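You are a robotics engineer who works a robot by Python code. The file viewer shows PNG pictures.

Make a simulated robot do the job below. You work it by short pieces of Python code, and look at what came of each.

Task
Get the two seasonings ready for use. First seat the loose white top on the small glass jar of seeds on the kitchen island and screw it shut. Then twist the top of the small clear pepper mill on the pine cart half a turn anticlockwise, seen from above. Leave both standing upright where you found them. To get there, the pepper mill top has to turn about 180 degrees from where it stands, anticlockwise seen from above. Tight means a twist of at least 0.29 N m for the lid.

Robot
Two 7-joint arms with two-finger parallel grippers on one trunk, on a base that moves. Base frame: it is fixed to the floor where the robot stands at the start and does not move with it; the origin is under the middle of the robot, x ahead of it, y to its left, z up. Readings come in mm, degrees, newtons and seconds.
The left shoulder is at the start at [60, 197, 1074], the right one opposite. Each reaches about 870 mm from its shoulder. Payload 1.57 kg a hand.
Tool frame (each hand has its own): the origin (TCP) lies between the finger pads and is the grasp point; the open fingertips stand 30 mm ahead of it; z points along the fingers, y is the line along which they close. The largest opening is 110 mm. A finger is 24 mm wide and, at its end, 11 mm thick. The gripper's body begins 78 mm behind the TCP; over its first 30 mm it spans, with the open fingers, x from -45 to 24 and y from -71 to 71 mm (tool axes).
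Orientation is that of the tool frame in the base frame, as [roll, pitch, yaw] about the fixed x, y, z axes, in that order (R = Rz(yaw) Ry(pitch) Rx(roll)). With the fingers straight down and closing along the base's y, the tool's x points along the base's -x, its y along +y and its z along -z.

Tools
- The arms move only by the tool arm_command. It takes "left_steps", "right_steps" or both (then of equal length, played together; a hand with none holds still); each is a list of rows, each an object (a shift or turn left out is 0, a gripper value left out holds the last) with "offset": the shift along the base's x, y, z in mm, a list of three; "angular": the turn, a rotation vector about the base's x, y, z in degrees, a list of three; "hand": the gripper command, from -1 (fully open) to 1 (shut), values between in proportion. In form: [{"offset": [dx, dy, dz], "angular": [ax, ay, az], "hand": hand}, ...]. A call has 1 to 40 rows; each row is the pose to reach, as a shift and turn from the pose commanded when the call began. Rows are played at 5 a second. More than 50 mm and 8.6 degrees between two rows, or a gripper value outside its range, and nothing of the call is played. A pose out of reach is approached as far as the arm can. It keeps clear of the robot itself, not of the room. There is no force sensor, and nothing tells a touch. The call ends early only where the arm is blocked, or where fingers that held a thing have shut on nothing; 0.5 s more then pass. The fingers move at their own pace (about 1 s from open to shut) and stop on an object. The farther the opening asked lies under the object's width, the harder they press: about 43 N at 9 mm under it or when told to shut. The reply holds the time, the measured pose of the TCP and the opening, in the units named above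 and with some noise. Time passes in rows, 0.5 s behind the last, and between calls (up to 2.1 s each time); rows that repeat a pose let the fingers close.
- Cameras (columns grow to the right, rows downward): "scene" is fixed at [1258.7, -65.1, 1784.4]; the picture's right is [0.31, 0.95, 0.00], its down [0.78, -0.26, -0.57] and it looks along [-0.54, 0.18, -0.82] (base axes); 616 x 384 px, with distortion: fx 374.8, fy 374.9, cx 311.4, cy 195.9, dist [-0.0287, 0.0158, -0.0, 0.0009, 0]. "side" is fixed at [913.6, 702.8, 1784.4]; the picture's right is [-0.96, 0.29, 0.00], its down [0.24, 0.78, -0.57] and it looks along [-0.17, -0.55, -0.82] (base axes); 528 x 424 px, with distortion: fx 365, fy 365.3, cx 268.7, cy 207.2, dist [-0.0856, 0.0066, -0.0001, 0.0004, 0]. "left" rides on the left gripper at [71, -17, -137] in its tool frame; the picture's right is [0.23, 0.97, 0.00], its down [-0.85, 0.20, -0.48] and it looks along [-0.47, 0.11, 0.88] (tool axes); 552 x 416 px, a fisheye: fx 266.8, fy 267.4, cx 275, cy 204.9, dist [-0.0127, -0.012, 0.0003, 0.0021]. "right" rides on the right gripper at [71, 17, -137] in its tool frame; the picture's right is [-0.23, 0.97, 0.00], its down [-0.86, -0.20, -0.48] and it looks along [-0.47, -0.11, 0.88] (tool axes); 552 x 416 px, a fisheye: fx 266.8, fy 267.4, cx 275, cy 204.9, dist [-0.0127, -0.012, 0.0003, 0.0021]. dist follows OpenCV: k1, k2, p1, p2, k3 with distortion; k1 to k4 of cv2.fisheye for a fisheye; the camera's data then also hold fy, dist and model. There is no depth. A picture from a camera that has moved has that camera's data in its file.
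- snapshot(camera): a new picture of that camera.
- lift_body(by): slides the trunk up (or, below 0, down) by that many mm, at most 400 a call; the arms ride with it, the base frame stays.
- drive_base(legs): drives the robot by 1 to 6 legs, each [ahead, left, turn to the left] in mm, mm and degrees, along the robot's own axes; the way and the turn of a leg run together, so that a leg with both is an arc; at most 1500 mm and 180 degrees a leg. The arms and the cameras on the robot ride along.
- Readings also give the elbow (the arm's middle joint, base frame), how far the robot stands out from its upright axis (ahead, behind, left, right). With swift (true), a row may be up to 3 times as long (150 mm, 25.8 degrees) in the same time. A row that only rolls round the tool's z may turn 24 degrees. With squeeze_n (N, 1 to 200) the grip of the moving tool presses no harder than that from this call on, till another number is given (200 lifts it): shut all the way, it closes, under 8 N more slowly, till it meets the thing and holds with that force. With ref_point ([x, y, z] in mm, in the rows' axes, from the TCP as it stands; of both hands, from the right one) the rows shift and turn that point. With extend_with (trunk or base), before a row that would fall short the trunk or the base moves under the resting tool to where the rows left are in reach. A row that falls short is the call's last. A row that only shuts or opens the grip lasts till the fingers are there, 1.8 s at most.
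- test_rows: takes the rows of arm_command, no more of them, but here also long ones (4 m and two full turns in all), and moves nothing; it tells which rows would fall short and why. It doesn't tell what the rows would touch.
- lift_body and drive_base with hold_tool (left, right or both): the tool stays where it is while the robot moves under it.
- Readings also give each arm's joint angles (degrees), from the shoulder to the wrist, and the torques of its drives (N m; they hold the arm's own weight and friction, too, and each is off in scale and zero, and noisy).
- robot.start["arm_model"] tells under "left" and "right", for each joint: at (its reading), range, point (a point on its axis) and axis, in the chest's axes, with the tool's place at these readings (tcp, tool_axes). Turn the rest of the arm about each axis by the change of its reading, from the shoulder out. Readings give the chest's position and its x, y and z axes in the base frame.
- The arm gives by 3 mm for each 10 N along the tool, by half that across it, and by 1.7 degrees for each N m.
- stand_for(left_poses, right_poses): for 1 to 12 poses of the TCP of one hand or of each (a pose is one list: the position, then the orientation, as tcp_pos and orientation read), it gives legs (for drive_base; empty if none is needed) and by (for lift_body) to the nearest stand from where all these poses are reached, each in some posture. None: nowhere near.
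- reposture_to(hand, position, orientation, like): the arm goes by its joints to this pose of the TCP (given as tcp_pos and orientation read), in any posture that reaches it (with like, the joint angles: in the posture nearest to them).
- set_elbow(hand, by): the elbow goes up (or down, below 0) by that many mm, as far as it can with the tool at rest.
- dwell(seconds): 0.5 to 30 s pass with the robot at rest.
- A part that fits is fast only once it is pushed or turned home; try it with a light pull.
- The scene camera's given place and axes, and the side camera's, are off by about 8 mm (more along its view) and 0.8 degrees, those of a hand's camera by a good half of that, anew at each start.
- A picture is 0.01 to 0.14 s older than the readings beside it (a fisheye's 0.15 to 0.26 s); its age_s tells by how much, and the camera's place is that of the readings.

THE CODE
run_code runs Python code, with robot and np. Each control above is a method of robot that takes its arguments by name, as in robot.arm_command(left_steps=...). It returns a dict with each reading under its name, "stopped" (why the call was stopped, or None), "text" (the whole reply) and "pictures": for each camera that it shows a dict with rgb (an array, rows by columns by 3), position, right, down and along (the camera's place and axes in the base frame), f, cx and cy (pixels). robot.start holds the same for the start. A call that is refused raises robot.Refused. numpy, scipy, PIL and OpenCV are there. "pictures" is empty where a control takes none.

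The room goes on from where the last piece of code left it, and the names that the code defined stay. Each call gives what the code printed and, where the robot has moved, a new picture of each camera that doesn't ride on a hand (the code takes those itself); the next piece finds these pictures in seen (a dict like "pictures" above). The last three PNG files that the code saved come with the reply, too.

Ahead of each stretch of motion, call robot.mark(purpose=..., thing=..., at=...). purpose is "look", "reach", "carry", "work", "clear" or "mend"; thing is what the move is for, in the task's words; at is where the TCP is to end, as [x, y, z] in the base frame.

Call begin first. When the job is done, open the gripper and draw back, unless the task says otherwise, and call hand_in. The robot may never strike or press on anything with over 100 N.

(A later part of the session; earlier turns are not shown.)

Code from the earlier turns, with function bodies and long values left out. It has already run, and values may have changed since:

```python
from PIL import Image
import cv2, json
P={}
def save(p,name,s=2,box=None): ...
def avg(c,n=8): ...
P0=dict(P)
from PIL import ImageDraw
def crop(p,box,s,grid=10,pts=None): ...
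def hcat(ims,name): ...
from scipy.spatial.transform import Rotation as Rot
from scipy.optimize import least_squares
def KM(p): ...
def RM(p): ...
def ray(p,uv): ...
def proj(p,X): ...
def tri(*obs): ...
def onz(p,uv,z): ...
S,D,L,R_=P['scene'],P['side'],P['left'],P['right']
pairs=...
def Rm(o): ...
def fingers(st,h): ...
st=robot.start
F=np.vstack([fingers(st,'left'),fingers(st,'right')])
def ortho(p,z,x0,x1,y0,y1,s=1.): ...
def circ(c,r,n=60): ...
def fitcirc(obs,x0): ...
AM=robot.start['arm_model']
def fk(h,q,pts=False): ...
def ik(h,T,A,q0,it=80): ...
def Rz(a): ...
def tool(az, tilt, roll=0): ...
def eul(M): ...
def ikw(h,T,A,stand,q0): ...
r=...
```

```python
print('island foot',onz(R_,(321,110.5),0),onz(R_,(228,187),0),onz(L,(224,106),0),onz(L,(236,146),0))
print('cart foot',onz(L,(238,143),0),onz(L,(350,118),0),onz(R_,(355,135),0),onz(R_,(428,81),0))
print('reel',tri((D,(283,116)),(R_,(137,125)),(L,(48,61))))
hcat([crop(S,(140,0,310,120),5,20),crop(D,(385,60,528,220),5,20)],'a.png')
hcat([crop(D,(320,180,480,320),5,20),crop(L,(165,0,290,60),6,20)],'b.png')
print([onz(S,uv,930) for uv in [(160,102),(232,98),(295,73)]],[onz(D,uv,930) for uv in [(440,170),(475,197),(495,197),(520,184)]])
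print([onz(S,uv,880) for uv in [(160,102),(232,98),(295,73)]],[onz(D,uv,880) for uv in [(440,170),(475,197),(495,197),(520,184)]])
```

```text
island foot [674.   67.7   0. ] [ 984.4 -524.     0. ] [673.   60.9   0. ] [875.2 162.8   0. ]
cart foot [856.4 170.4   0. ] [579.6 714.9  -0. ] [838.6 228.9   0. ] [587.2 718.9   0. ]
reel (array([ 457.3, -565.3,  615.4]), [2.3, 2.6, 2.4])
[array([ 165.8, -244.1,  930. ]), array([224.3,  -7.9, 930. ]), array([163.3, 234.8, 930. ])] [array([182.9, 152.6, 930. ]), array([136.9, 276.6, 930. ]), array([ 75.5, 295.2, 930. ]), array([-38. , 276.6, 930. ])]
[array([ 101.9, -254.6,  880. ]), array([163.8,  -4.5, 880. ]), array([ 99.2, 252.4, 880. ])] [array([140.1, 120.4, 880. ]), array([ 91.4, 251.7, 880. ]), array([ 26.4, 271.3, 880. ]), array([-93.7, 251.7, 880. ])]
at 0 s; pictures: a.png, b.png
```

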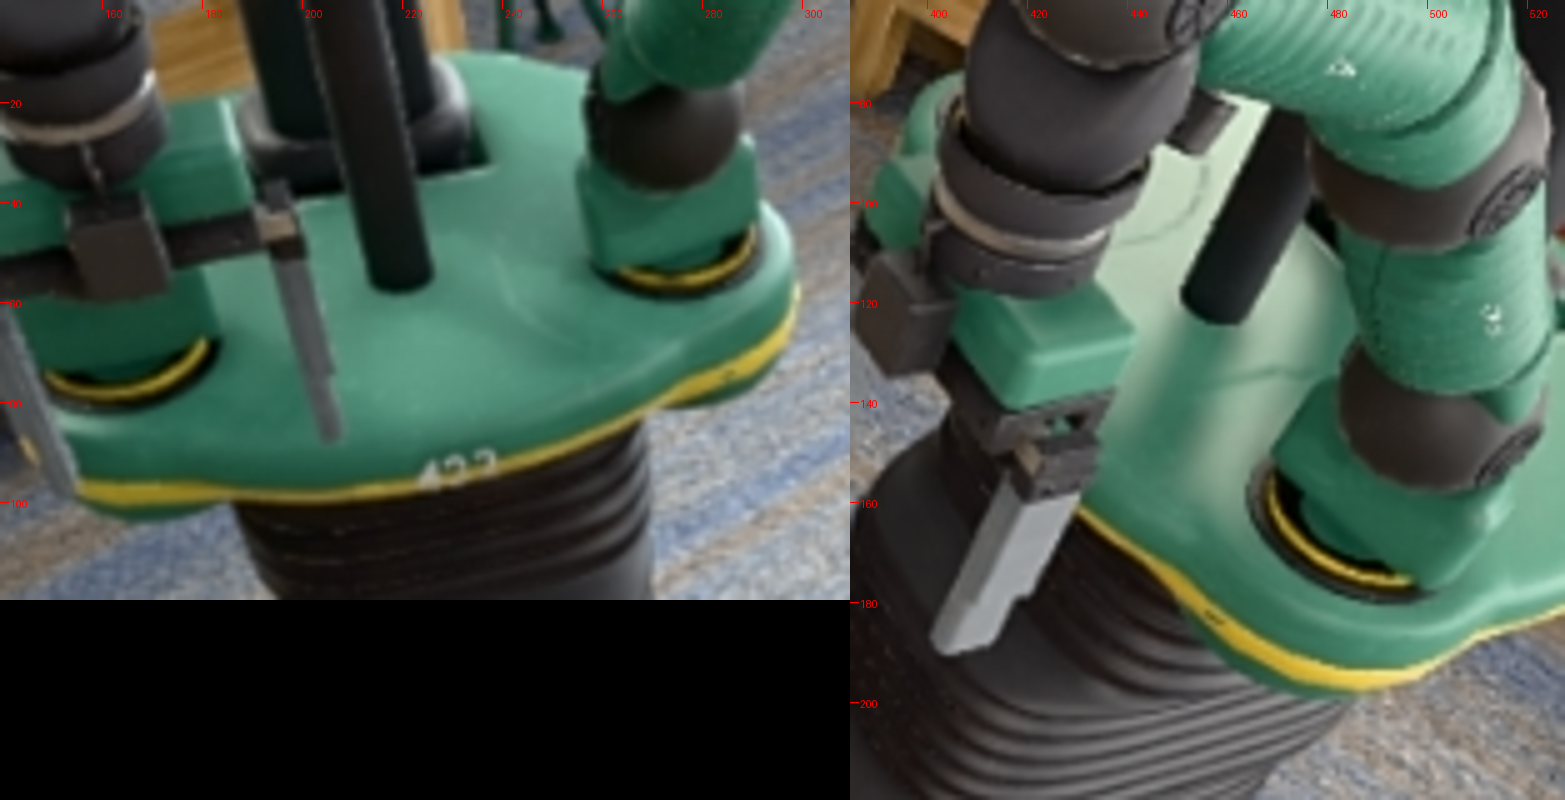

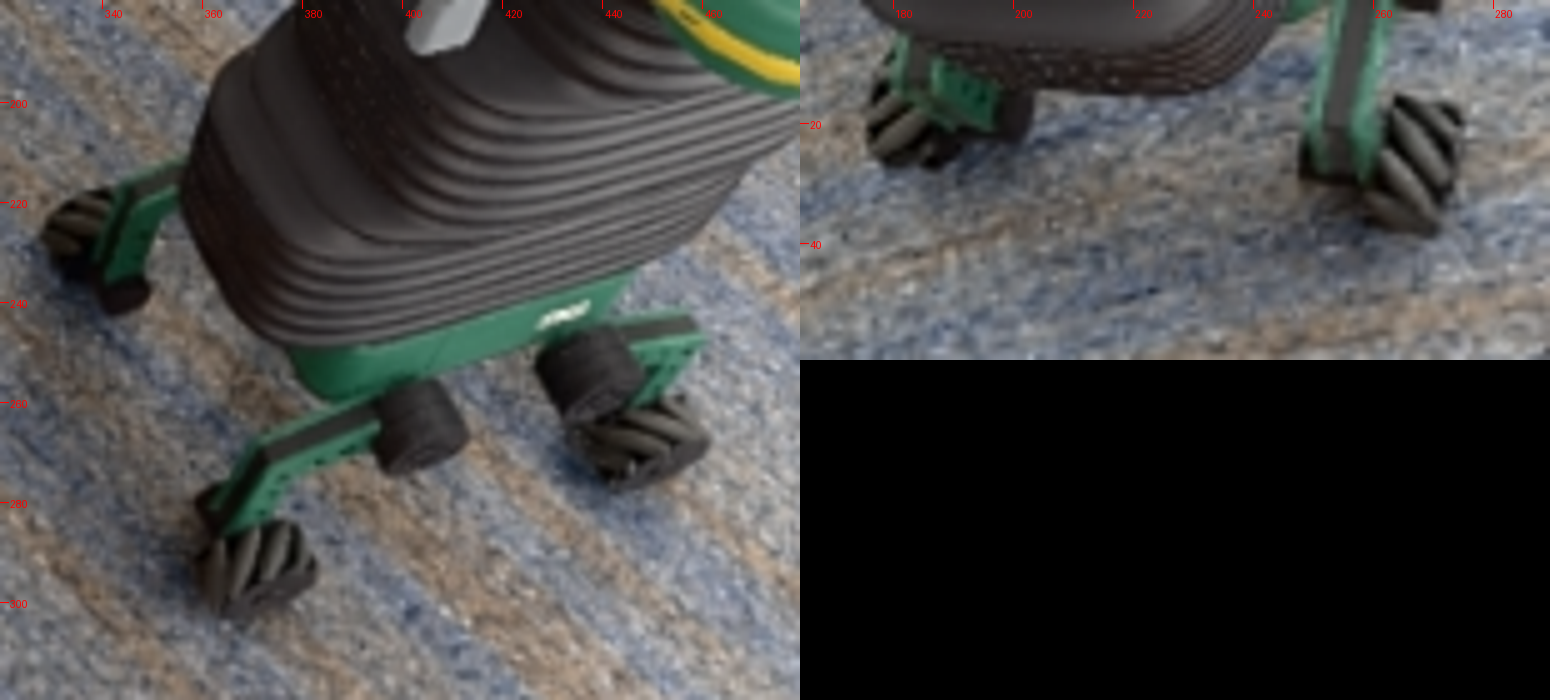

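```python
def leg(cur,tg):
    th=tg[2]-cur[2];d=Rz(-cur[2]-th/2)@np.array([tg[0]-cur[0],tg[1]-cur[1],0.])/np.sinc(th/360)
    return [float(d[0]),float(d[1]),float(th)]
def show(r):
    print('stopped',r['stopped'],'t',r['t'],'base',r['robot x, y, heading'],'chest',r['chest position'])
    for h in ['left','right']: print(h,r[h+'_tcp_pos'],r[h+'_orientation'],'w',r[h+'_gripper_width'],'\n   q',r[h+'_joint angles'],'tq',list(map(float,r[h+'_joint torques'])),'elbow',r[h+'_elbow'])
robot.mark(purpose='reach',thing='loose white top and glass jar of seeds',at=[924,-60,1237])
r=robot.drive_base(legs=[leg([0,0,-0.2],[405,-63,15])]);show(r);print(r['text'])
```

```text
stopped None t 2.9 base [402.9, -62.5, 15.1] chest [406.3, -59.6, 1073.6]
left [822.0, 359.1, 1235.2] [-179.9, 0.0, -164.7] w 110.0 
   q [12.2, 32.3, 0.0, 32.4, 0.0, 115.1, -12.2] tq [1.5, -13.63, 0.13, -5.49, 0.18, 0.35, 0.06] elbow [580.6, 234.8, 1315.8]
right [924.5, -55.7, 1236.7] [-179.9, -0.2, -164.6] w 110.0 
   q [0.2, 26.7, 17.8, 42.8, -8.6, 111.4, 12.6] tq [-0.05, -13.66, 0.65, -5.51, 0.03, 0.15, -0.09] elbow [674.7, -182.4, 1338.8]
t: 2.9
left_tcp_pos: [822.0, 359.1, 1235.2]
left_orientation: [-179.9, 0.0, -164.7]
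left_gripper_width: 110.0
left_joint angles: [12.2, 32.3, 0.0, 32.4, 0.0, 115.1, -12.2]
left_joint torques: [1.5, -13.63, 0.13, -5.49, 0.18, 0.35, 0.06]
left_elbow: [580.6, 234.8, 1315.8]
right_tcp_pos: [924.5, -55.7, 1236.7]
right_orientation: [-179.9, -0.2, -164.6]
right_gripper_width: 110.0
right_joint angles: [0.2, 26.7, 17.8, 42.8, -8.6, 111.4, 12.6]
right_joint torques: [-0.05, -13.66, 0.65, -5.51, 0.03, 0.15, -0.09]
right_elbow: [674.7, -182.4, 1338.8]
trunk travel left (down, up): [-569.0, 421.0]
robot x, y, heading: [402.9, -62.5, 15.1]
stands out: [560.0, 325.0, 366.0, 308.0]
chest position: [406.3, -59.6, 1073.6]
chest axes: [[0.9647, 0.2634, -0.0032], [-0.2634, 0.9647, -0.0005], [0.0029, 0.0014, 1.0]]
at 3 s; pictures: scene, side
```

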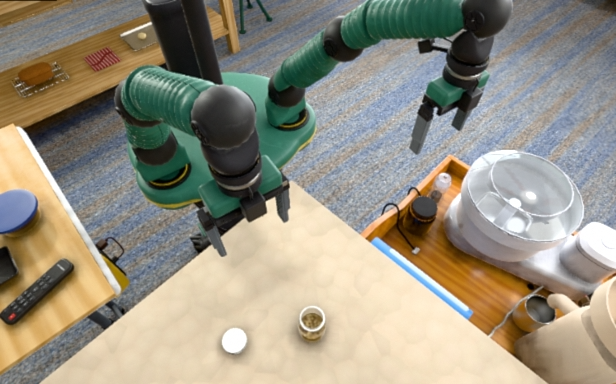

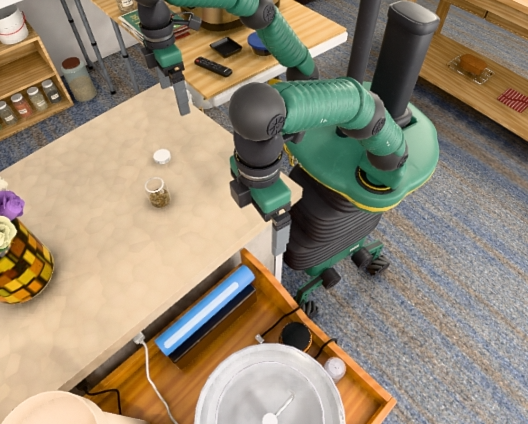

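```python
st1=r
P1={c:avg(c) for c in ['scene','side','left','right']}
save(P1['left'],'l.png');save(P1['right'],'r.png')
print(robot.snapshot(camera='left').keys())
def state(n=6):
    rs=[robot.snapshot(camera='scene') for i in range(n)]
    return rs
print([ (s.get('right_tcp_pos'),s.get('right_joint torques')) for s in state(3)])
stand=[406.3,-59.6,15.27,1073.6]
for az in [-30,-45,-60]:
  for roll,sg in [(180,1),(180,-1)]:
    q=np.array(r['left_joint angles']);T0=np.array(r['left_tcp_pos']);T1=np.array([1035,10,955])-60*tool(az,20)[:,2]
    worst=0
    for s in np.linspace(0,1,20):
        q,e,ea=ikw('left',T0+(T1-T0)*s,tool(15+(az-15)*s,90-70*s,sg*180*s),stand,q);worst=max(worst,e+ea)
    print(az,sg,q,worst)
print(ikw('right',[1035,10,1020],tool(185,90),stand,[0,50,0,50,0,80,-160]))
print(ikw('right',[1008,-161,955],tool(90,90),stand,[0,50,0,50,0,80,-90]))
```

```text
dict_keys(['stopped', 'text', 'taken', 'pictures'])
[(None, None), (None, None), (None, None)]
-30 1 [ -16.1   33.6   -2.2  118.3  -41.7  -47.7 -159.3] 0.10945325253726516
-30 -1 [ -2.7  34.4  13.4 118.3 139.5  42.8  12.7] 0.10945325253726516
-45 1 [  45.8   81.1   80.3  107.3  -92.2    8.1 -172. ] 2.5857834086936675
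-45 -1 [ 13.5  42.3  25.3 106.2 102.4  40.5  29.9] 0.10945325253726516
-60 1 [  26.2   57.4   43.4   87.9 -124.4  -40.9 -122.6] 141.0063387379646
-60 -1 [11.3 50.  19.8 87.9 75.7 53.8 49.5] 0.10945325253726516
(array([  -6.8,   51.9,    8.7,   40.7,   -6.9,   87.9, -157.3]), np.float64(0.019043138673840772), np.float64(0.007019652776280325))
(array([  4.6,  35.4,  -3.1,  81.9,   2. ,  62.8, -82.8]), np.float64(0.0014703237072715143), np.float64(0.0004421872278904269))
at 3 s; pictures: l.png, r.png
```

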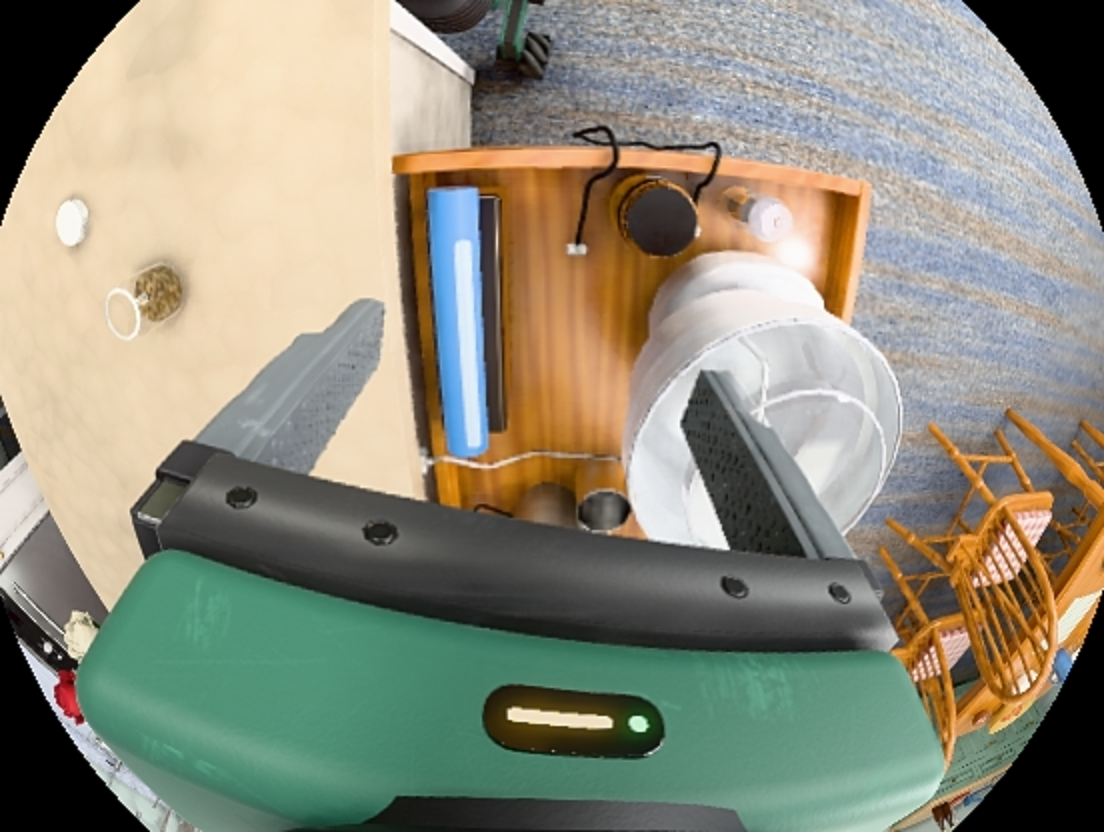

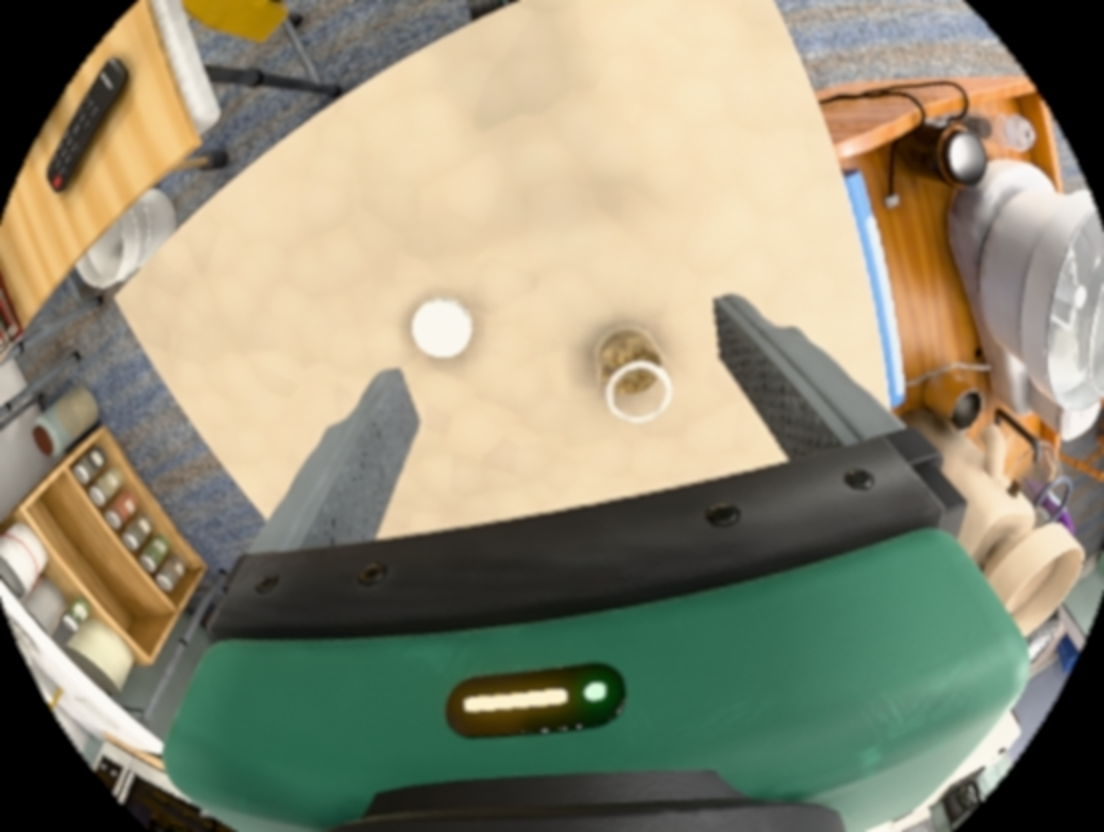

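```python
L1,R1=P1['left'],P1['right']
hcat([crop(L1,(20,90,105,180),8),crop(R1,(195,140,350,220),7)],'a.png')
hcat([crop(L1,(330,60,445,140),9),crop(R1,(460,40,540,100),9)],'b.png')
Fl=fingers(st1,'left');Fr=fingers(st1,'right')
hcat([crop(L1,(155,135,205,190),8,pts=proj(L1,Fl)),crop(L1,(330,170,380,225),8,pts=proj(L1,Fl)),crop(R1,(170,170,220,225),8,pts=proj(R1,Fr)),crop(R1,(345,135,395,190),8,pts=proj(R1,Fr))],'c.png')
print(proj(L1,Fl),proj(R1,Fr))
```

```text
[[196.1 181.6]
 [199.8 149.5]
 [181.5 178.7]
 [184.5 146.7]
 [344.4 212.1]
 [355.5 183.4]
 [357.4 214.9]
 [368.9 186.8]] [[207.5 212.2]
 [196.2 183.3]
 [194.3 215. ]
 [182.7 186.8]
 [356.5 181.1]
 [352.7 148.8]
 [371.  178.1]
 [368.  146. ]]
at 3 s; pictures: a.png, b.png, c.png
```

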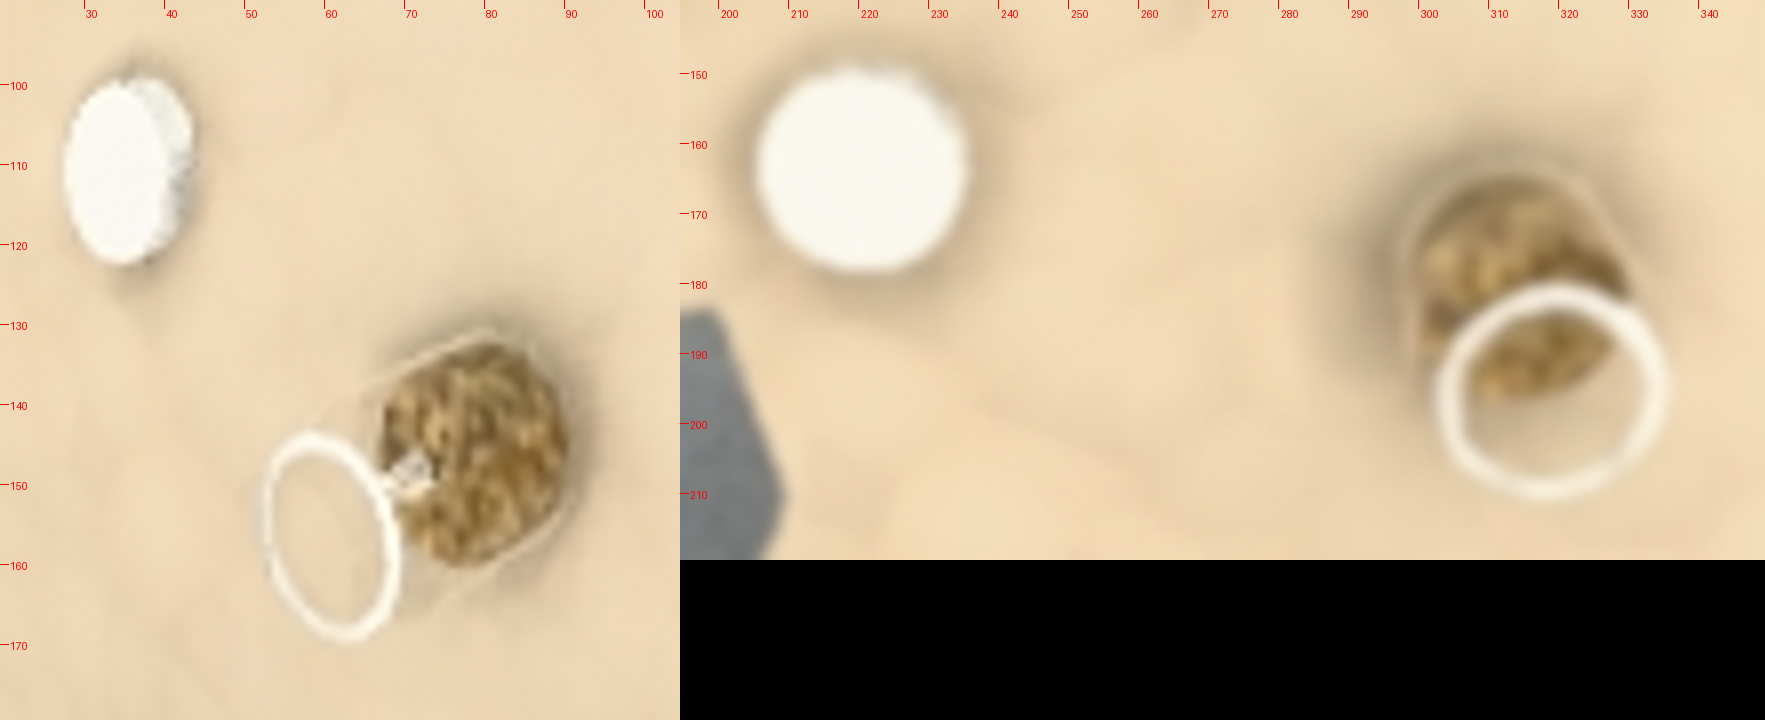

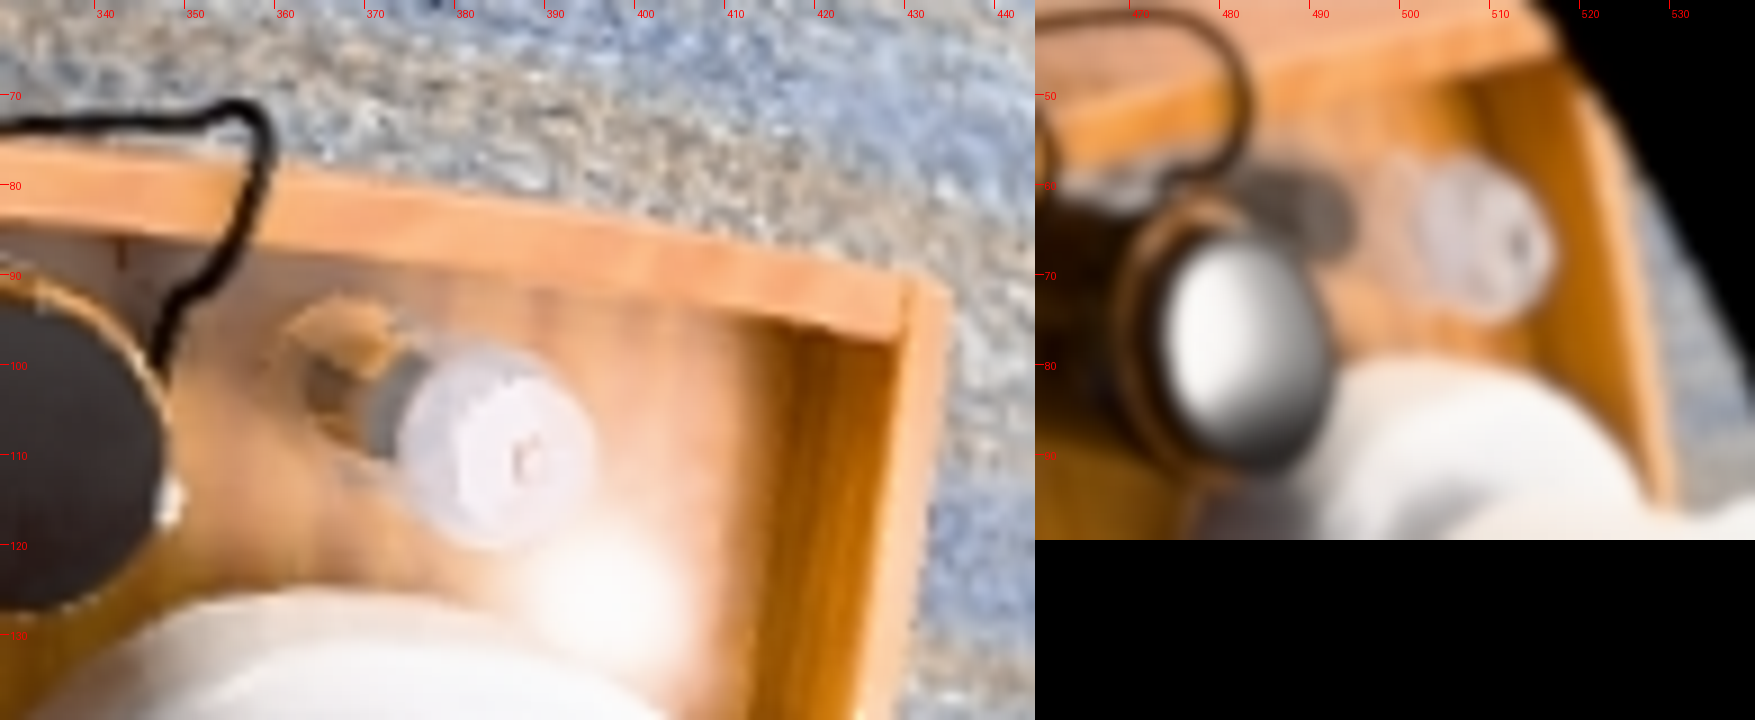

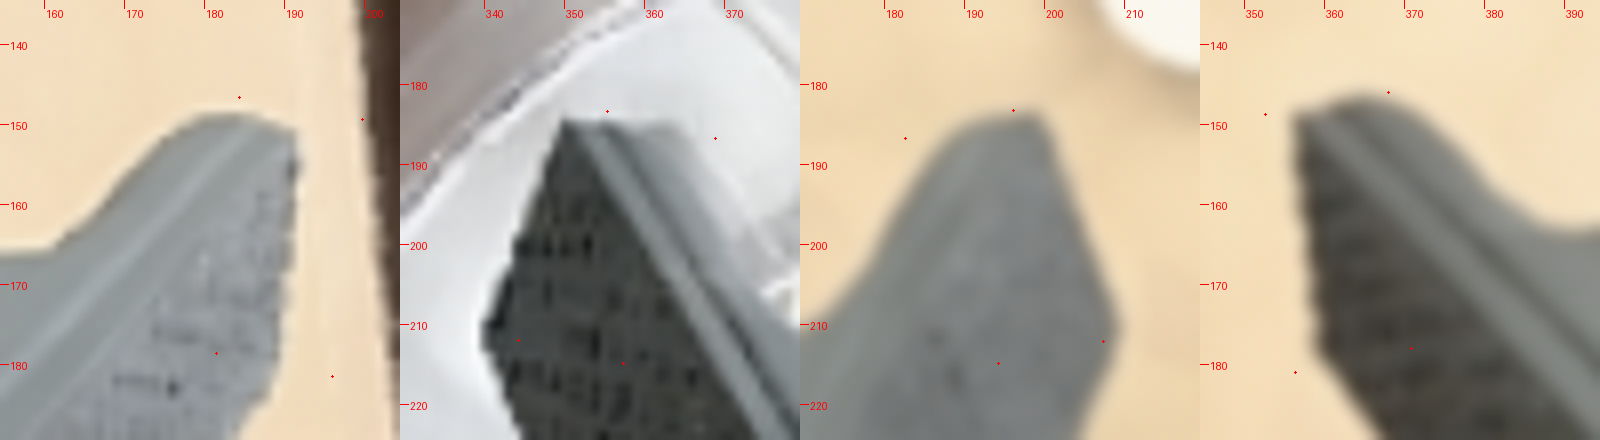

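```python
CAMS=['scene','side','left','right']
CAL={c:np.zeros(6) for c in CAMS}
def cal(p,c,x=None):
    x=CAL[c] if x is None else x
    M=RM(p);q=dict(p);q['position']=np.array(p['position'])+M@x[:3]
    M=M@cv2.Rodrigues(np.radians(x[3:]))[0];q['right'],q['down'],q['along']=M.T;return q
KN=[] # (cam,pic,X,uv,sigma)
def tp(st,h,v): return np.array(st[h+'_tcp_pos'])+Rm(st[h+'_orientation'])@np.array(v,float)
def toolcam(h):
    ps=[];Ms=[]
    for st,p in [(robot.start,P0[h]),(st1,P1[h])]:
        M=Rm(st[h+'_orientation']);ps.append(M.T@(p['position']-st[h+'_tcp_pos']));Ms.append(M.T@RM(p))
    q=dict(p);q['position']=np.mean(ps,0);q['right'],q['down'],q['along']=np.mean(Ms,0).T;print(ps,[np.round(m,4).tolist() for m in Ms]);return q
TC={h:toolcam(h) for h in ['left','right']}
for h,uvs in [('left',[(191.6,150.8),(188.8,181.5),(349.8,184.3),(339.5,212)]),('right',[(199.3,183.5),(209.7,210.5),(356,148.3),(358.6,179)])]:
    for X,uv in zip([(11.5,-55,30),(-11.5,-55,30),(11.5,55,30),(-11.5,55,30)],uvs): KN.append((h,TC[h],np.array(X,float),uv,0.7))
for c,h,dd in [('scene','right',(-2.5,-2)),('scene','left',(-1.7,-2.2)),('side','right',(.5,-2)),('side','left',(.3,-1.5))]:
    X=tp(robot.start,h,[0,0,30]);KN.append((c,P0[c],X,proj(P0[c],X)[0]+dd,0.9))
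OB={}
def ob(n,c,p,uv,s=0.6): OB.setdefault(n,[]).append((c,p,uv,s))
for k,(a,b) in pairs.items():
    s=0.4 if k in('jar rim','lid top') else 0.8
    ob(k,'scene',S,a,s);ob(k,'side',D,b,s)
ob('jar rim','left',L1,(60.7,156.5));ob('jar rim','right',R1,(319,195.5))
ob('lid top','left',L1,(34.1,111.2));ob('lid top','right',R1,(220.4,163.9))
ob('mill top','left',L1,(389,111),.8);ob('mill top','right',R1,(514,66.5),1);ob('mill top','right',R_,(520.5,148),1.5)
ob('black jar','left',L,(318.3,223),1);ob('black jar','right',R_,(493,170.5),1);ob('black jar','right',R1,(483.4,79),1);ob('black jar','left',L1,(330.7,110),1)
ob('plug','left',L,(288.5,225),1);ob('plug','left',L1,(288,124),1);ob('plug','right',R1,(446,100),1)
ob('cart corner','left',L,(413,164),1);ob('cart corner','left',L1,(435.3,91.7),1)
def bundle(verbose=False):
    names=list(OB);X0=[tri(*[(cal(p,c),uv) for c,p,uv,s in OB[n]])[0] for n in names]
    def f(x):
        cs={c:x[6*i:6*i+6] for i,c in enumerate(CAMS)};Xs=x[24:].reshape(-1,3);res=[]
        for c in CAMS: res+=list(cs[c]/(np.array([5,5,8,.5,.5,.5]) if c in('scene','side') else np.array([3,3,4,.3,.3,.3])))
        for c,p,X,uv,s in KN: res+=list((proj(cal(p,c,cs[c]),X)[0]-uv)/s)
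        for n,X in zip(names,Xs):
            for c,p,uv,s in OB[n]: res+=list((proj(cal(p,c,cs[c]),X)[0]-uv)/s)
        return res
    r=least_squares(f,np.r_[np.concatenate([CAL[c] for c in CAMS]),np.ravel(X0)],loss='soft_l1',x_scale='jac')
    sd=np.sqrt(np.diag(np.linalg.inv(r.jac.T@r.jac)))
    for i,c in enumerate(CAMS): CAL[c]=r.x[6*i:6*i+6];print(c,np.round(CAL[c],2).tolist())
    out={}
    for i,n in enumerate(names):
        X=r.x[24+3*i:27+3*i];out[n]=X;print(n,X,sd[24+3*i:27+3*i],[round(float(np.linalg.norm(proj(cal(p,c),X)[0]-uv)),1) for c,p,uv,s in OB[n]])
    print('kn',[round(float(np.linalg.norm(proj(cal(p,c),X)[0]-uv)),1) for c,p,X,uv,s in KN])
    return out
X=bundle()
```

```text
[array([  71.7,  -16.8, -136.9]), array([  71.4,  -17. , -137.4])] [[[0.2263, -0.8547, -0.4672], [0.9741, 0.1989, 0.108], [0.0006, -0.4795, 0.8775]], [[0.225, -0.8552, -0.4669], [0.9744, 0.1979, 0.1071], [0.0008, -0.479, 0.8778]]]
[array([  69.8,   16.4, -136.8]), array([  71.1,   15.7, -136.6])] [[[-0.2248, -0.8566, -0.4645], [0.9744, -0.1969, -0.1084], [0.0014, -0.477, 0.8789]], [[-0.2283, -0.8545, -0.4666], [0.9736, -0.2005, -0.1091], [-0.0003, -0.4792, 0.8777]]]
scene [5.58, 0.23, 3.43, -0.27, -0.0, -0.1]
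side [0.0, 1.36, -0.05, -0.24, -0.06, -0.2]
left [4.08, -0.08, 1.96, 0.06, 0.12, 0.2]
right [-1.83, 0.95, -0.24, 0.16, -0.21, 0.09]
jar rim [1038.1   14.7  993.2] [1.4 1.3 2.3] [0.0, 0.1, 0.3, 0.1]
lid top [1012.4 -155.9  930.6] [1.5 1.7 3.1] [0.3, 0.1, 0.3, 0.6]
mill top [699.6 577.8 825.1] [2.1 2.7 4.9] [1.0, 1.2, 0.4, 0.6, 0.2]
black jar [768.8 470.8 805.8] [1.9 2.  3.8] [0.5, 0.1, 1.0, 1.4, 0.9, 0.4]
island corner [623.8  89.6 917. ] [2.8 2.3 4.4] [0.0, 0.0]
cart corner [566.9 694.8 753.6] [2.5 2.9 4.8] [0.1, 0.4, 0.2, 0.7]
plug [857.3 422.3 702.2] [2.1 2.3 4.4] [0.3, 0.5, 0.4, 0.9, 0.4]
bowl hub [894.8 648.1 928.2] [2.4 2.6 5.1] [0.6, 0.4]
kn [0.4, 0.2, 0.2, 0.4, 0.7, 0.2, 0.6, 0.6, 0.7, 0.3, 0.5, 0.4]
at 3 s; pictures: none, as the robot has not moved
```

```python
def cyl(c,spec): return np.vstack([circ([c[0],c[1],z],r,40) for z,r in spec])
M_=np.vstack([cyl(X['lid top'],[(930.6,26.5),(915,26.5)]),cyl(X['jar rim'],[(993.2,25),(915,29)])])
hcat([crop(L1,(20,90,105,180),9,pts=proj(cal(L1,'left'),M_)),crop(D,(135,135,185,220),9,pts=proj(cal(D,'side'),M_))],'a.png')
hcat([crop(R1,(195,140,350,220),9,pts=proj(cal(R1,'right'),M_))],'b.png')
CMD={}
def sync(r):
    for h in ['left','right']: CMD[h]=(np.array(r[h+'_tcp_pos']),Rm(r[h+'_orientation']))
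sync(st1)
def hv(w): return float(np.clip(1-2*w/110,-1,1))
from scipy.special import comb
def path(h,T1,A1=None,via=(),w=None,wfrom=0,rv=None):
    T0,A0=CMD[h];A1=A0 if A1 is None else A1
    if rv is None: rv=Rot.from_matrix(A1@A0.T).as_rotvec(degrees=True)
    rv=np.array(rv,float)
    cp=np.array([T0,*via,T1],float);n=len(cp)-1
    def f(s):
        T=sum(comb(n,i)*s**i*(1-s)**(n-i)*cp[i] for i in range(n+1))
        d={'offset':(T-T0).tolist(),'angular':(rv*s).tolist()}
        if w is not None and s>=wfrom: d['hand']=hv(w)
        return d
    return f
def mkrows(fs,vmax=40,amax=8.3,ease=0.6,nmin=1):
    for n in range(nmin,41):
        u=np.arange(n+1)/n;s=u-ease*np.sin(2*np.pi*u)/(2*np.pi)
        rows={h:[f(float(x)) for x in s] for h,f in fs.items()}
        if all(np.linalg.norm(np.diff([r['offset'] for r in rs],axis=0),axis=1).max()<=vmax and np.linalg.norm(np.diff([r['angular'] for r in rs],axis=0),axis=1).max()<=amax for rs in rows.values()):
            return {h+'_steps':rs[1:] for h,rs in rows.items()}
    raise Exception('too long')
LOG=[]
def play(rows,**kw):
    global st
    r=robot.arm_command(**rows,**kw);st=r;LOG.append(r)
    if r['stopped']: print(r['text']);sync(r)
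    else:
        for h in ['left','right']:
            if h+'_steps' in rows:
                l=rows[h+'_steps'][-1];T,A=CMD[h]
                CMD[h]=(T+np.array(l.get('offset',[0,0,0])),Rot.from_rotvec(l.get('angular',[0,0,0]),degrees=True).as_matrix()@A)
    show(r)
    for h in ['left','right']: print(h,'meas-cmd',np.array(r[h+'_tcp_pos'])-CMD[h][0],Rot.from_matrix(Rm(r[h+'_orientation'])@CMD[h][1].T).as_rotvec(degrees=True))
    return r
AL=tool(-45,20,180);JG=np.array([1038.1,14.7,948.])
rows=mkrows({'left':path('left',JG-85*AL[:,2],AL,via=[JG-190*AL[:,2]+[0,0,30]],w=90),'right':path('right',[1012.4,-155.9,995],tool(100,90),via=[[1012,-156,1130]],w=78)})
print(len(rows['left_steps']),rows['left_steps'][-1])
print(robot.test_rows(**rows)['text'])
```

```text
26 {'offset': [159.62064292696255, -287.92064292696267, -258.1282878173182], 'angular': [-79.893059674599, 21.289866437151233, 102.06974071117627], 'hand': -0.6363636363636365}
every row is in reach
at 3 s; pictures: scene, side, a.png, b.png
```

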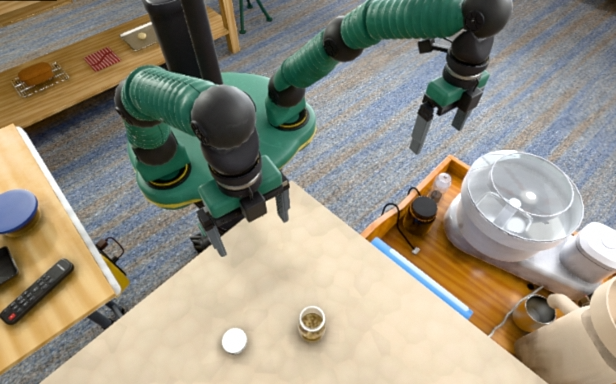

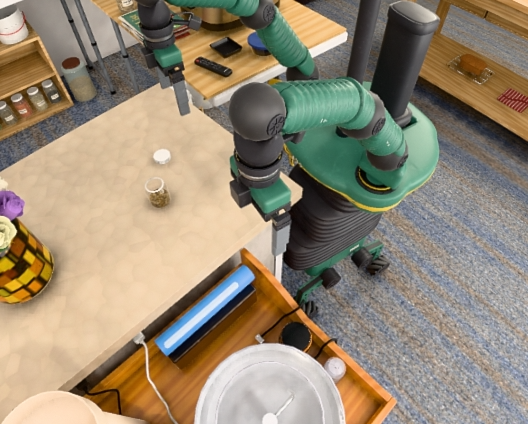

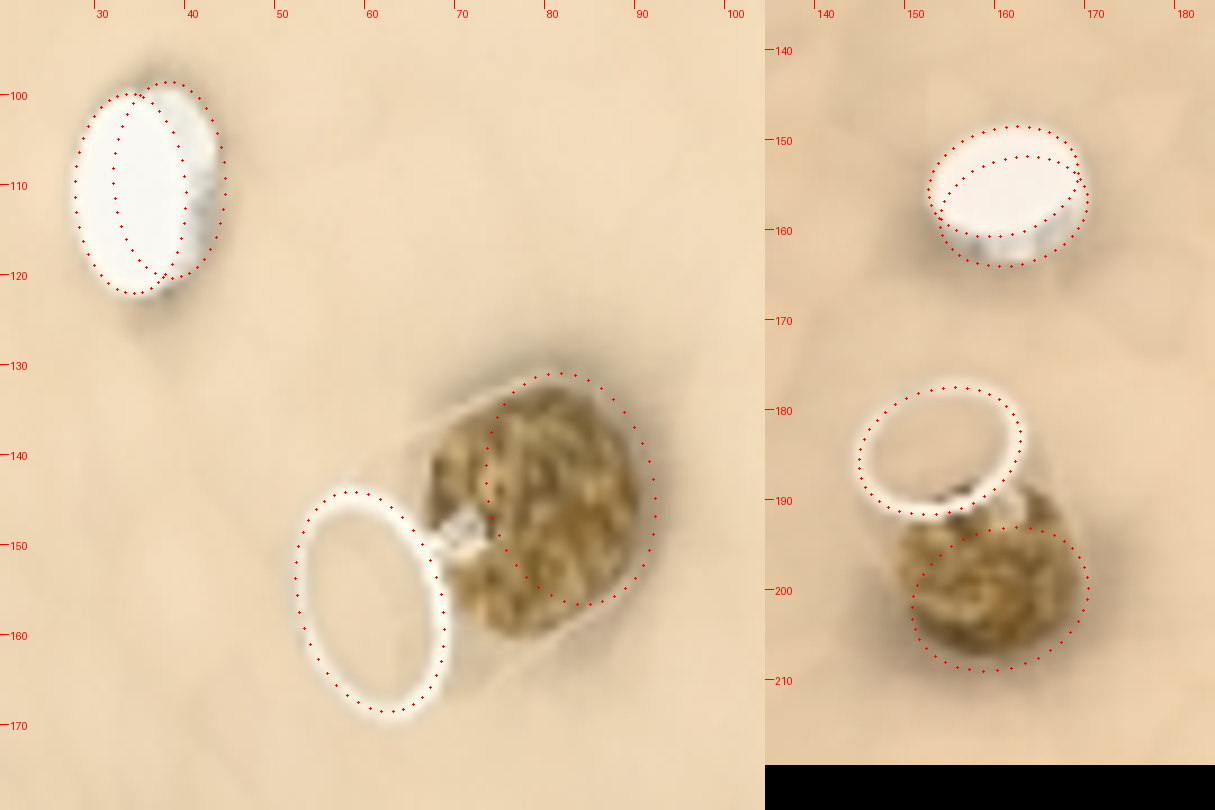

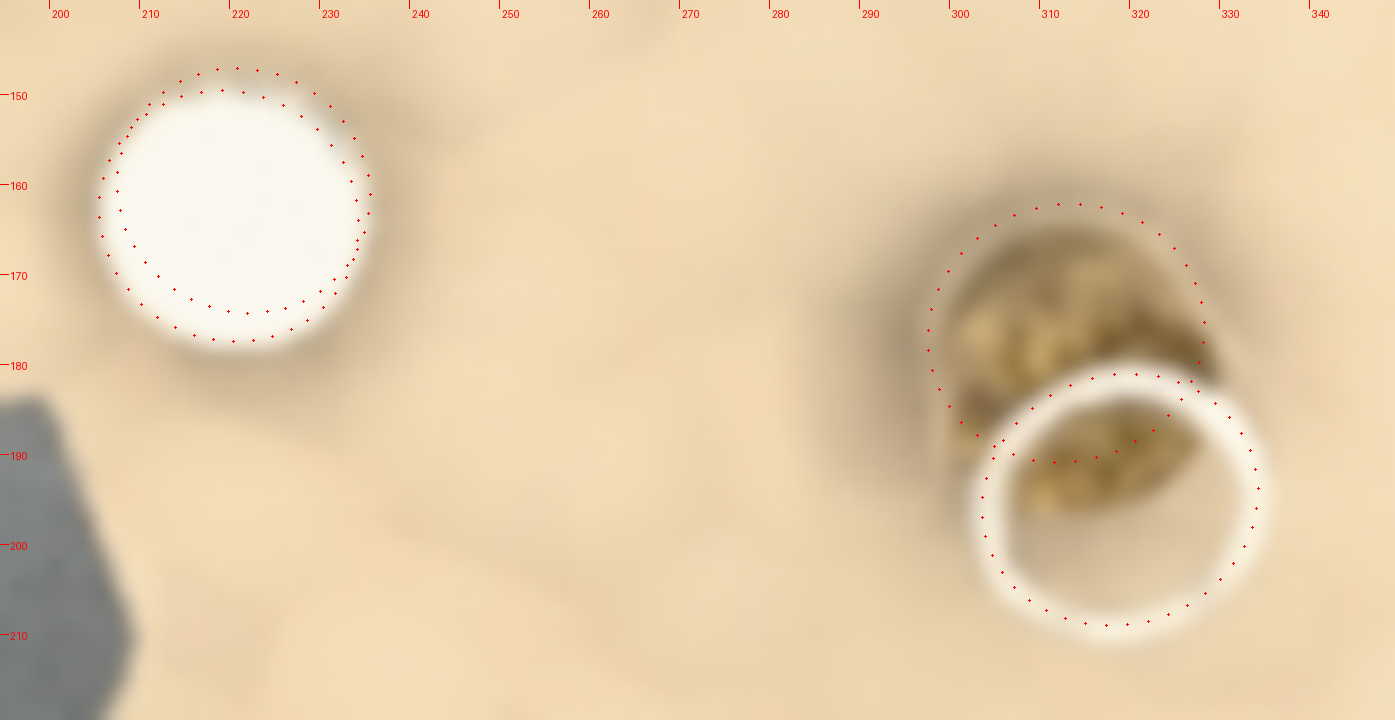

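```python
robot.mark(purpose='reach',thing='loose white top (right hand) and glass jar of seeds (left hand)',at=[1012.4,-155.9,995])
st2=play(rows)
P2={c:avg(c) for c in CAMS}
M_=np.vstack([cyl(X['lid top'],[(930.6,27),(918.6,27)]),cyl(X['jar rim'],[(993.2,25),(918.6,29)])])
for h in ['left','right']: crop(P2[h],(130,20,420,300),4,20,pts=proj(cal(P2[h],h),M_)).save(h+'.png')
```

```text
stopped None t 9.4 base [402.9, -62.5, 15.1] chest [404.9, -61.4, 1073.3]
left [979.3, 70.7, 979.3] [179.4, -69.7, -44.7] w 90.1 
   q [11.4, 38.1, 18.0, 109.2, 101.2, 46.5, 32.4] tq [1.62, -13.74, 2.2, -4.99, 0.62, 1.24, 0.06] elbow [610.4, 234.1, 1301.7]
right [1007.6, -158.2, 995.4] [179.9, 0.2, -80.2] w 78.1 
   q [24.1, 35.1, 27.5, 77.8, -16.2, 70.9, -80.1] tq [0.06, -14.92, 2.43, -6.26, -0.16, -0.06, -0.06] elbow [713.1, -250.8, 1311.1]
left meas-cmd [-2.3 -0.5  2.2] [ 0.1  0.4 -0.3]
right meas-cmd [-4.8 -2.3  0.4] [ 0.2  0.1 -0.2]
at 9 s; pictures: scene, side, left.png, right.png
```

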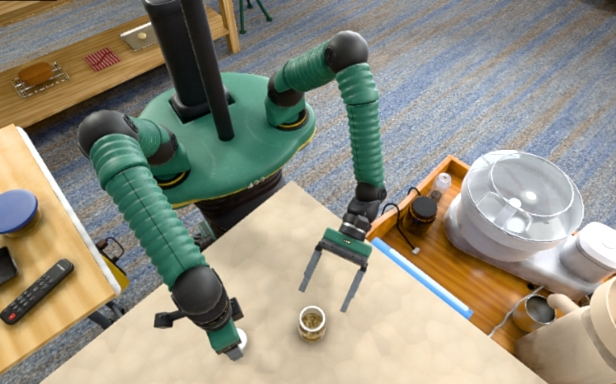

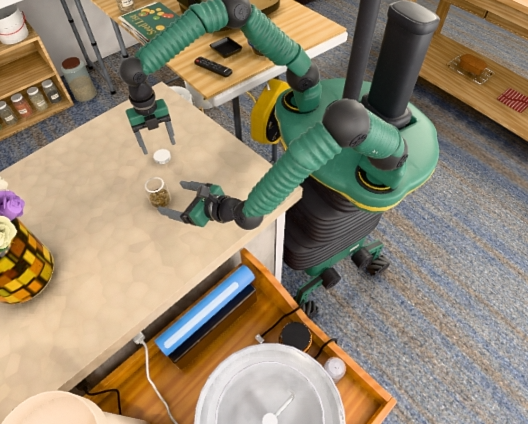

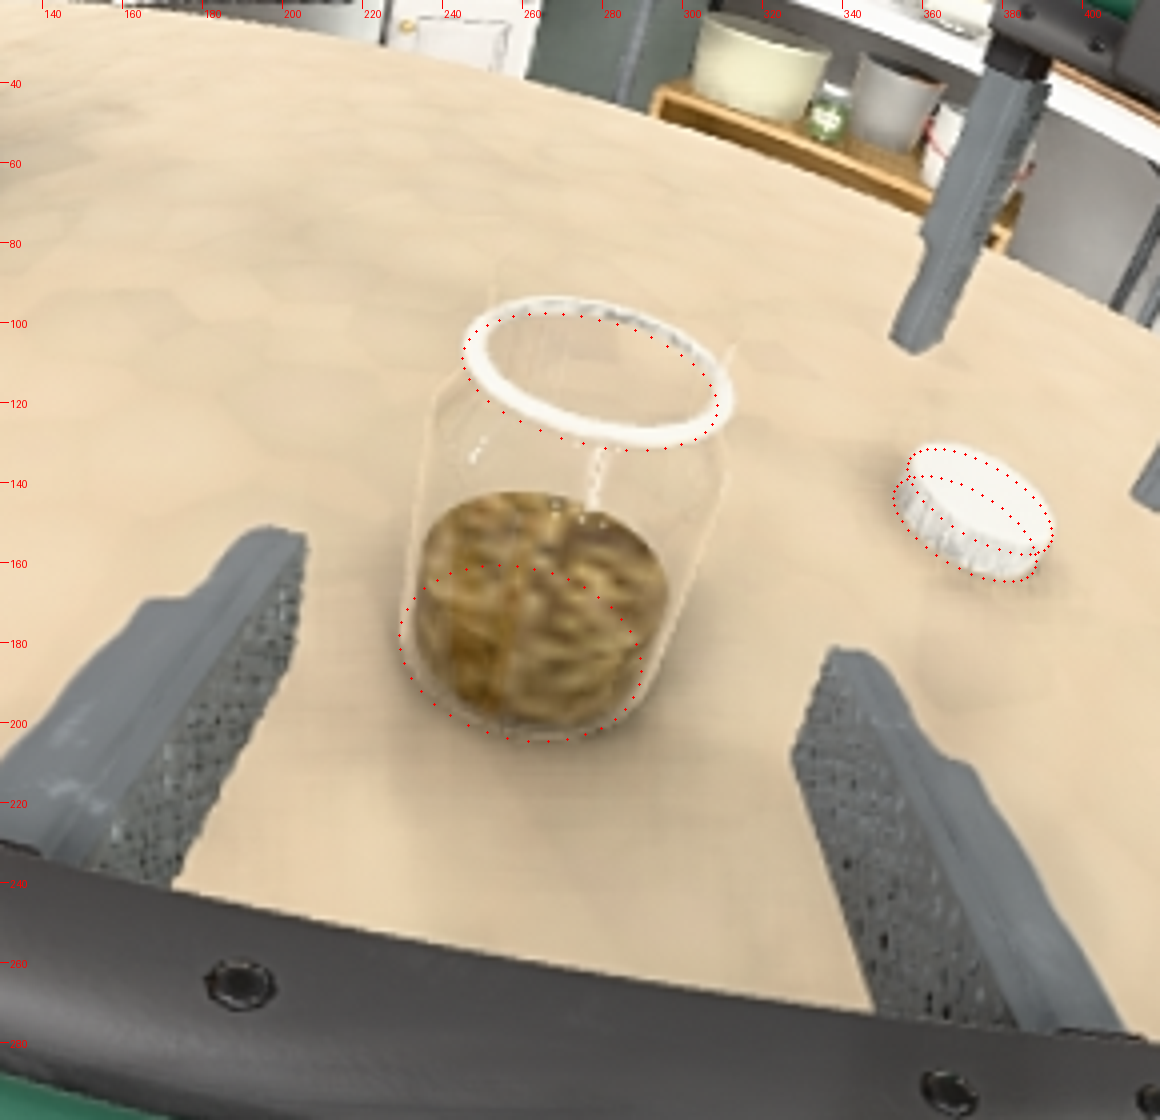

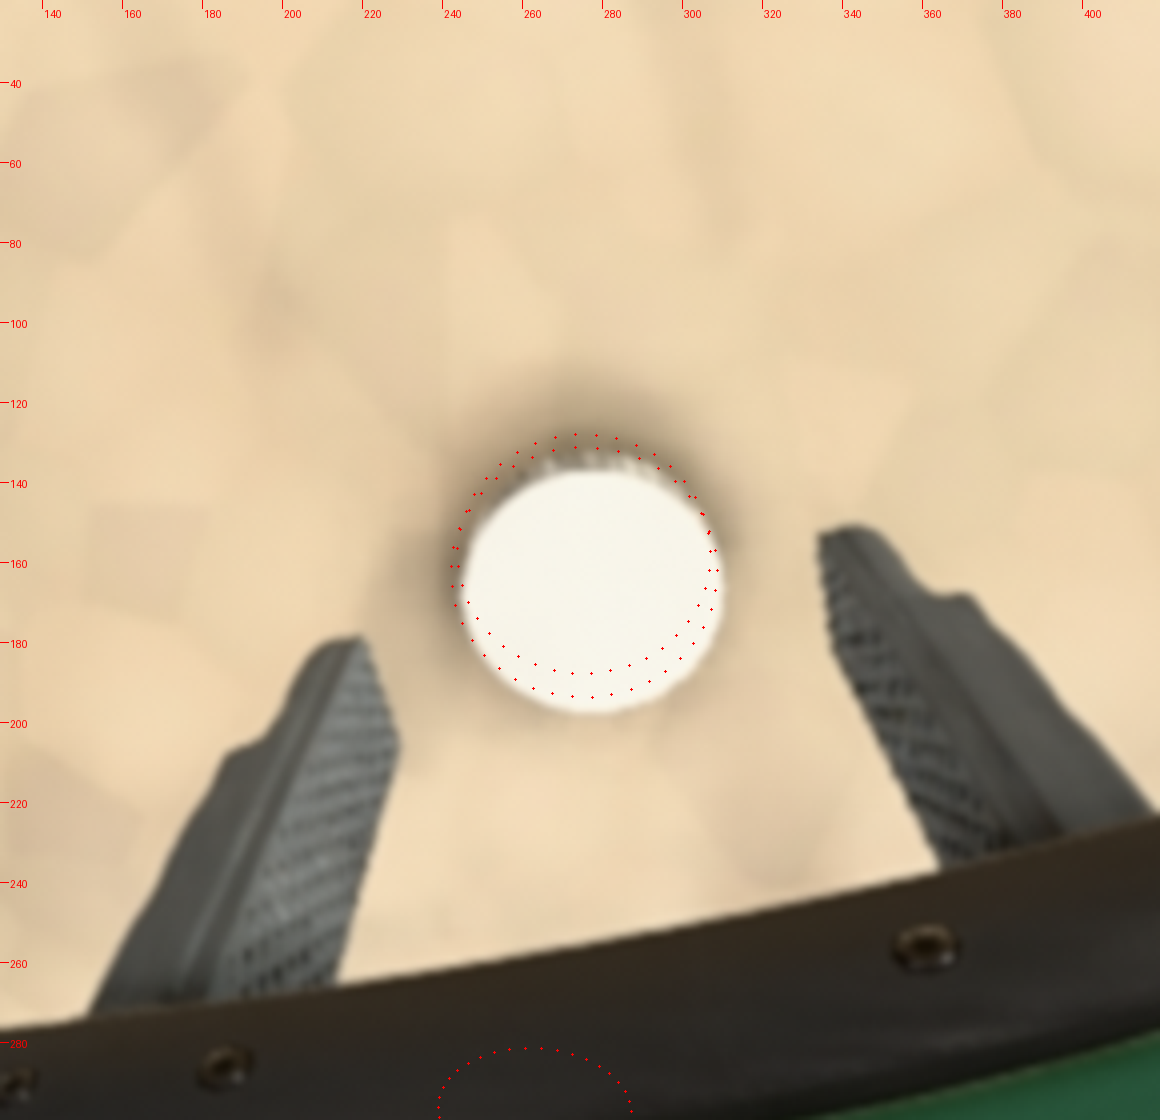

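```python
L2=avg('left',24);R2=P2['right']
def enh(p,g=4,sig=6):
    a=np.asarray(p['rgb'],np.float32);b=cv2.GaussianBlur(a,(0,0),sig);q=dict(p);q['rgb']=128+g*(a-b);return q
hcat([crop(L2,(225,70,325,160),8),crop(enh(L2,7,3),(225,70,325,160),8)],'a.png')
from scipy.ndimage import map_coordinates
def edges(p,c,r,span=6,angs=None,ch=2,sign=-1):
    # radial edge search (white inside) in the plane of the circle
    g=np.asarray(p['rgb'],float)[:,:,ch];out=[]
    for a in (np.arange(0,360,10) if angs is None else angs):
        rr=np.linspace(r-span,r+span,81);a=np.radians(a)
        uv=proj(p,np.c_[c[0]+rr*np.cos(a),c[1]+rr*np.sin(a),np.full(81,c[2])])
        v=map_coordinates(g,[uv[:,1],uv[:,0]],order=3);d=sign*np.gradient(v);out.append(uv[np.argmax(d)])
    return np.array(out)
def fit1(p,uvs,x0,fix):
    x0=np.array(x0,float);fr=[i for i in range(4) if i!=fix]
    def f(y):
        x=x0.copy();x[fr]=y;return [np.linalg.norm(onz(p,uv,x[2])[:2]-x[:2])-x[3] for uv in uvs]
    r=least_squares(f,x0[fr],loss='cauchy',f_scale=0.4);x0[fr]=r.x;return x0,round(float(np.median(np.abs(r.fun))),2)
cR=cal(R2,'right');cL=cal(L2,'left')
c0=onz(cR,(278,167),930.6);eR=edges(cR,c0,26.5,4);print(fit1(cR,eR,[*c0,26.5],2))
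c0=onz(cL,(279,112),993.2);eL=edges(cL,c0,26,3);print(fit1(cL,eL,[*c0,26],2))
hcat([crop(R2,(235,125,320,205),8,pts=eR),crop(L2,(340,85,440,175),8)],'b.png')
F=np.vstack([fingers(st2,'left'),fingers(st2,'right')])
hcat([crop(P2['scene'],(210,260,370,370),6,pts=proj(cal(S,'scene'),F))],'c.png')
hcat([Image.open('c.png'),crop(P2['side'],(125,120,215,230),7,pts=proj(cal(D,'side'),F))],'c.png')
print(st2['chest axes'],L2['position'],P2['left']['position'],tp(st2,'left',[71,-17,-137]),R2['position'],tp(st2,'right',[71,17,-137]))
```

```text
(array([1010.8, -151.8,  930.6,   26.6]), 0.14)
(array([1040.4,   10.4,  993.2,   27.3]), 0.38)
[[0.9647, 0.2634, -0.0026], [-0.2634, 0.9647, 0.0004], [0.0026, 0.0003, 1.0]] [ 919.   155.1 1093.6] [ 919.   155.1 1093.6] [ 918.6  156.7 1093.4] [1005.9 -229.8 1133.6] [1003.2 -231.5 1132.2]
at 9 s; pictures: a.png, b.png, c.png
```

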